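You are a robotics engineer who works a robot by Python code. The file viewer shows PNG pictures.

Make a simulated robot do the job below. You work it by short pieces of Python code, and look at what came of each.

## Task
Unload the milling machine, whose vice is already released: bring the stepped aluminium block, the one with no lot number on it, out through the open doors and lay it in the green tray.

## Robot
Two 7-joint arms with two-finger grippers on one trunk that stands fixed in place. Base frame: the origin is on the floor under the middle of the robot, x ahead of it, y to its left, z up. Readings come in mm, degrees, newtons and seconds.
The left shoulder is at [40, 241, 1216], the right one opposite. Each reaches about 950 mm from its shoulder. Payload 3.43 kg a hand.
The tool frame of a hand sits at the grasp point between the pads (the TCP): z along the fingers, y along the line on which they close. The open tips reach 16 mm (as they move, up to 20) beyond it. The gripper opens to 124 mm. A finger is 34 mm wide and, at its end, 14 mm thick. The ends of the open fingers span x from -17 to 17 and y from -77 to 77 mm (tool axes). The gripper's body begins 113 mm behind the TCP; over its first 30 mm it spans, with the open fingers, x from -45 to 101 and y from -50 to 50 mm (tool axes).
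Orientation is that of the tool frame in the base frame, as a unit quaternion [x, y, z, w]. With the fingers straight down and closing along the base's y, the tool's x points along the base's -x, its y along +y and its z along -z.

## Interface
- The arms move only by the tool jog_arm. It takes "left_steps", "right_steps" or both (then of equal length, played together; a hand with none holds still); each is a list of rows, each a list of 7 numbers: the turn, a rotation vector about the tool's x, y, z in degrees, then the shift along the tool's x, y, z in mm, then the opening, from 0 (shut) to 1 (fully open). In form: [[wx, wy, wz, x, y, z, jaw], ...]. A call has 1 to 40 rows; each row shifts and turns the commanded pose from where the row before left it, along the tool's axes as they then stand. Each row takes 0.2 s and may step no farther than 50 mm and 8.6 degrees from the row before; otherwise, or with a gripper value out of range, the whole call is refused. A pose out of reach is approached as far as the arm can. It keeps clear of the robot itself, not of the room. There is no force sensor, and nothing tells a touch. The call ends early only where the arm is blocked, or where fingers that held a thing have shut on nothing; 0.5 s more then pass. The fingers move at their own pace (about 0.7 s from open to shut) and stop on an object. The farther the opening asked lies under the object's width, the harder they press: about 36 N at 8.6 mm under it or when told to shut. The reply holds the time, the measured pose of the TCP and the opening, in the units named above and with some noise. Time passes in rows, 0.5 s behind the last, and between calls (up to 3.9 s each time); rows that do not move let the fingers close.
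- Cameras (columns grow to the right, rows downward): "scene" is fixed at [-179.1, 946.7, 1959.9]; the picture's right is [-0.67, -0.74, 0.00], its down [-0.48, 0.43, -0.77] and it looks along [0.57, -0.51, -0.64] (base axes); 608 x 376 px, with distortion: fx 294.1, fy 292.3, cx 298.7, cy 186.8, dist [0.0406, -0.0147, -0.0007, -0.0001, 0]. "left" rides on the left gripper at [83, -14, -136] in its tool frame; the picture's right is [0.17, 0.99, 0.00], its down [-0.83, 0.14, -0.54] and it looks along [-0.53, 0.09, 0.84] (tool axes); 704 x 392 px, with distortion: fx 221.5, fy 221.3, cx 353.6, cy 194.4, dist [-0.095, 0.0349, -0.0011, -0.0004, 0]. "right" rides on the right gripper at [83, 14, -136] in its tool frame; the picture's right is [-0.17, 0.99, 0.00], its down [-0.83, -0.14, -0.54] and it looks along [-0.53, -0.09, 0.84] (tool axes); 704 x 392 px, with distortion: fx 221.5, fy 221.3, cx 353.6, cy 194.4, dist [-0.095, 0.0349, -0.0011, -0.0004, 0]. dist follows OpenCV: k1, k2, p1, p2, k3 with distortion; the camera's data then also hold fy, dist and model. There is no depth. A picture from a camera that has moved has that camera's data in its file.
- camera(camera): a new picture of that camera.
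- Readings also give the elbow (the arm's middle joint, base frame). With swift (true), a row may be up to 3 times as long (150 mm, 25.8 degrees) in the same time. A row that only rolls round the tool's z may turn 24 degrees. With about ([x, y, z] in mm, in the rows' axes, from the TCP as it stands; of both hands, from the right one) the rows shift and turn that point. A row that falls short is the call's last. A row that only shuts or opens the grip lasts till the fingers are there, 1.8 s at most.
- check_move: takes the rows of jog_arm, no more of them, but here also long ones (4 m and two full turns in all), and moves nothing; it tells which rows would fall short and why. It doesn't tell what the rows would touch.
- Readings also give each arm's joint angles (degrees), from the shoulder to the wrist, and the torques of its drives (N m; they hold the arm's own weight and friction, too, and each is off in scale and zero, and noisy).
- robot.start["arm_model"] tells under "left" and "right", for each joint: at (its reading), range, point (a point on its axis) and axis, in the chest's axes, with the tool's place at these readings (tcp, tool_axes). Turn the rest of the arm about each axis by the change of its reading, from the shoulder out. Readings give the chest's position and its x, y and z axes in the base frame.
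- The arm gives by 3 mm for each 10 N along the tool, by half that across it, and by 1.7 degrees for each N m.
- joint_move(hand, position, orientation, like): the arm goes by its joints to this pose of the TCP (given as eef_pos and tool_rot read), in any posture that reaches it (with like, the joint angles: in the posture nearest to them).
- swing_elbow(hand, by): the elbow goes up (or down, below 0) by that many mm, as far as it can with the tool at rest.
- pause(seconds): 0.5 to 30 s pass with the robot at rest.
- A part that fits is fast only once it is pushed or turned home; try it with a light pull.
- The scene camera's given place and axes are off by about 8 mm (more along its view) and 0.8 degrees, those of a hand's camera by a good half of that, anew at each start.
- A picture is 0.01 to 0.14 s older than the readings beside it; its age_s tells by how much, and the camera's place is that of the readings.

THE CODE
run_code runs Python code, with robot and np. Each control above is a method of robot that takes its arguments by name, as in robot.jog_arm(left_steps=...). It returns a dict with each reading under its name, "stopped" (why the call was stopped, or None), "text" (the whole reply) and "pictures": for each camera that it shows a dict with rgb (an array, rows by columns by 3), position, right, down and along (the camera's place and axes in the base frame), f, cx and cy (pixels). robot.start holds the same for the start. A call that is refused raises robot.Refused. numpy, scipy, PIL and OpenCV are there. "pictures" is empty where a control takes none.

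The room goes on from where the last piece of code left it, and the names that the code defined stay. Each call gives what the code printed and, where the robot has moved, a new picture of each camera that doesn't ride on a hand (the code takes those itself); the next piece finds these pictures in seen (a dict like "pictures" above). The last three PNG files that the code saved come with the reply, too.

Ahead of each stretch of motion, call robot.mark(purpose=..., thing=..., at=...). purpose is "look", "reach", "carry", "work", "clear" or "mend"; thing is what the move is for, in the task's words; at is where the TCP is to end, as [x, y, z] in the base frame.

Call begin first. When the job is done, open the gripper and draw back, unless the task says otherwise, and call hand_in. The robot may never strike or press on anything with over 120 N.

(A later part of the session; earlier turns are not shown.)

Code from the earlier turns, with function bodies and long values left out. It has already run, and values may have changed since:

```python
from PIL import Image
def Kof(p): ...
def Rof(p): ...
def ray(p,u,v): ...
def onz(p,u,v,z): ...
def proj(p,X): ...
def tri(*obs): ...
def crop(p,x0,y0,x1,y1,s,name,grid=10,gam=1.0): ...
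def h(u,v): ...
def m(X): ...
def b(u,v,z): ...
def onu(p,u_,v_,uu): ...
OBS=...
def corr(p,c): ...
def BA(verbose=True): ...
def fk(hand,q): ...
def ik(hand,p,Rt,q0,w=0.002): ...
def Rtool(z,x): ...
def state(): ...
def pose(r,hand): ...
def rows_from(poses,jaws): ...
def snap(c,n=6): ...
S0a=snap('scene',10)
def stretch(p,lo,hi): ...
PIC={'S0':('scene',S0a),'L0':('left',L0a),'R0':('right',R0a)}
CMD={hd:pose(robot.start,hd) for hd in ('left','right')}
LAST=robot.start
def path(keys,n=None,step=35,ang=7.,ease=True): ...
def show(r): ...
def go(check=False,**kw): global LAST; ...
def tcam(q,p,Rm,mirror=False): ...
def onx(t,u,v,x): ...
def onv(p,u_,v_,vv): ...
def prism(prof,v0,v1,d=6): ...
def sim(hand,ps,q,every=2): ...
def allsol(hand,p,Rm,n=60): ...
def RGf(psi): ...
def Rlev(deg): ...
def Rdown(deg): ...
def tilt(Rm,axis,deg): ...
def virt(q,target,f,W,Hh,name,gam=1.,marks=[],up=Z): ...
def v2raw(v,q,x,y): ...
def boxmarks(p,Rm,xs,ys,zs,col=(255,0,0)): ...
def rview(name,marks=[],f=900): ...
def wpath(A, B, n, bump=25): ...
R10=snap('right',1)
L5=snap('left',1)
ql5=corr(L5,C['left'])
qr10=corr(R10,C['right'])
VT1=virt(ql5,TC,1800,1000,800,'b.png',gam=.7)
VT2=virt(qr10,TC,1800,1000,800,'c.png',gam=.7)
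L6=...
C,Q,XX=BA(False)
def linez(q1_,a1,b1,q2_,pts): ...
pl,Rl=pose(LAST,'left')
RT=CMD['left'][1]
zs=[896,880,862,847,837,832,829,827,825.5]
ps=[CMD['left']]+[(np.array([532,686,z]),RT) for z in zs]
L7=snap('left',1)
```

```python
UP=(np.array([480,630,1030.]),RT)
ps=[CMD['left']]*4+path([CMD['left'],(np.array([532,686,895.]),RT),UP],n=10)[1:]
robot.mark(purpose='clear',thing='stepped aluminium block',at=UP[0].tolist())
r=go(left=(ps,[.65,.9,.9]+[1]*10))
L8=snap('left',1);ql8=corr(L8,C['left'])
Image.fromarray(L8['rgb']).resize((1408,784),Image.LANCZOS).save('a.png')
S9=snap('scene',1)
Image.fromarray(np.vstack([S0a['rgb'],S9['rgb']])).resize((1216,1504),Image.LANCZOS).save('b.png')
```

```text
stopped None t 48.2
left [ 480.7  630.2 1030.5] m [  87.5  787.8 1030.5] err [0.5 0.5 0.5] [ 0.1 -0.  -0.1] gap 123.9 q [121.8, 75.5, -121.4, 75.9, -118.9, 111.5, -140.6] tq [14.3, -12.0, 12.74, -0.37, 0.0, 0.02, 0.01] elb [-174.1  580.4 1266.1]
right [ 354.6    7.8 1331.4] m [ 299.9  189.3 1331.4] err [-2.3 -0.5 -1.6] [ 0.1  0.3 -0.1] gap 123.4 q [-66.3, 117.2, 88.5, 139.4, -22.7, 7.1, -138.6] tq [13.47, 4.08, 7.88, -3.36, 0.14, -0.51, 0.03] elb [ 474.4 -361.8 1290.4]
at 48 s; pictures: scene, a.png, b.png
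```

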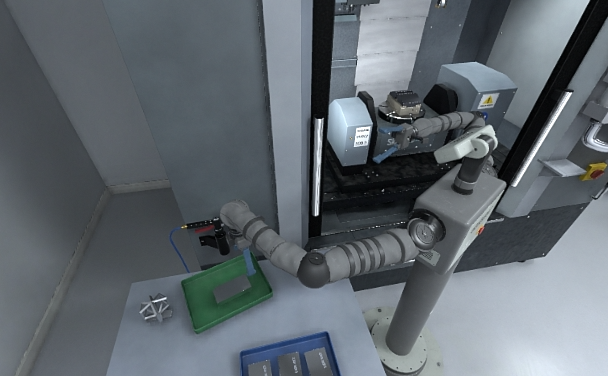

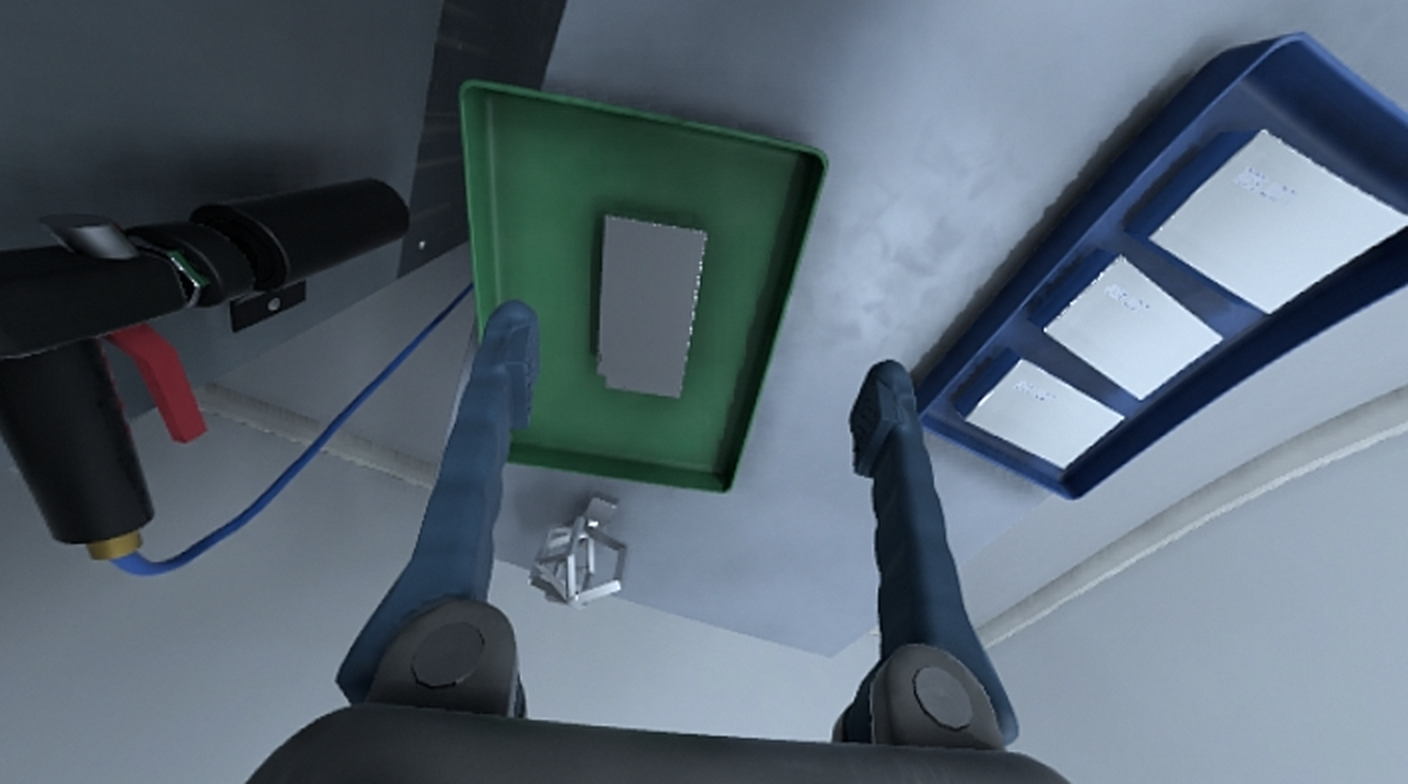

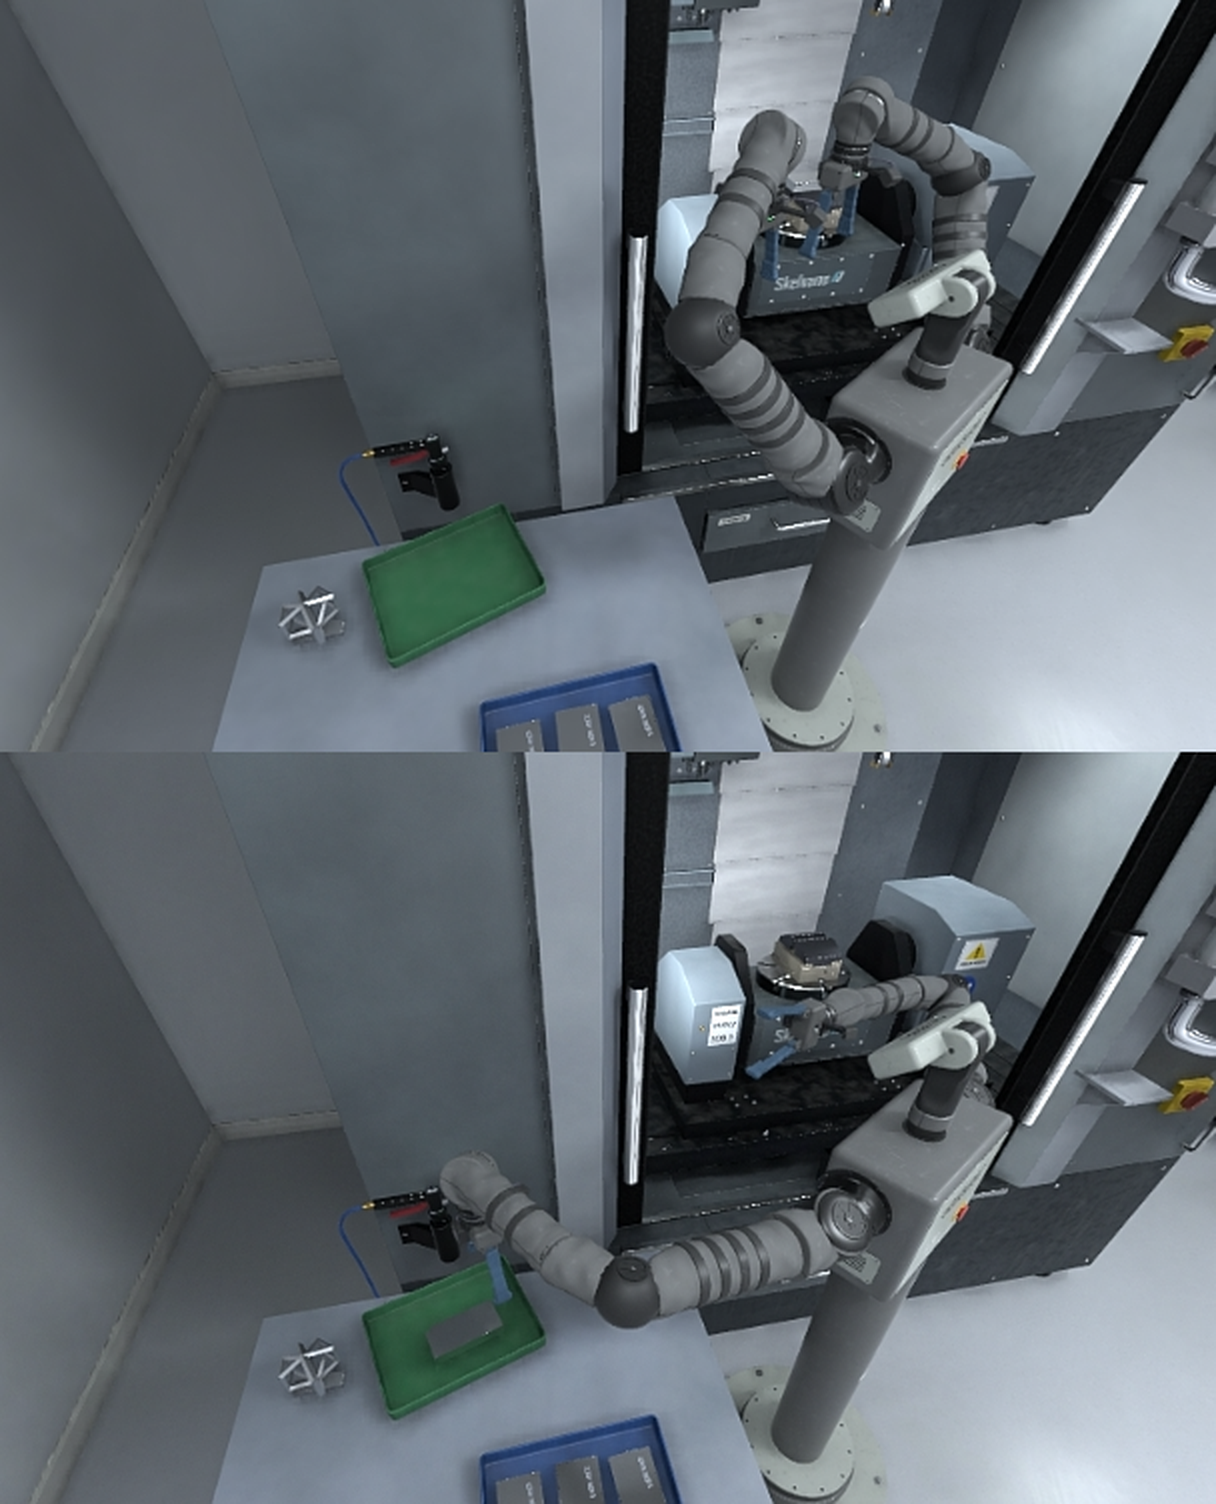

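Request:
hand_in()

```text
Handed in.
```

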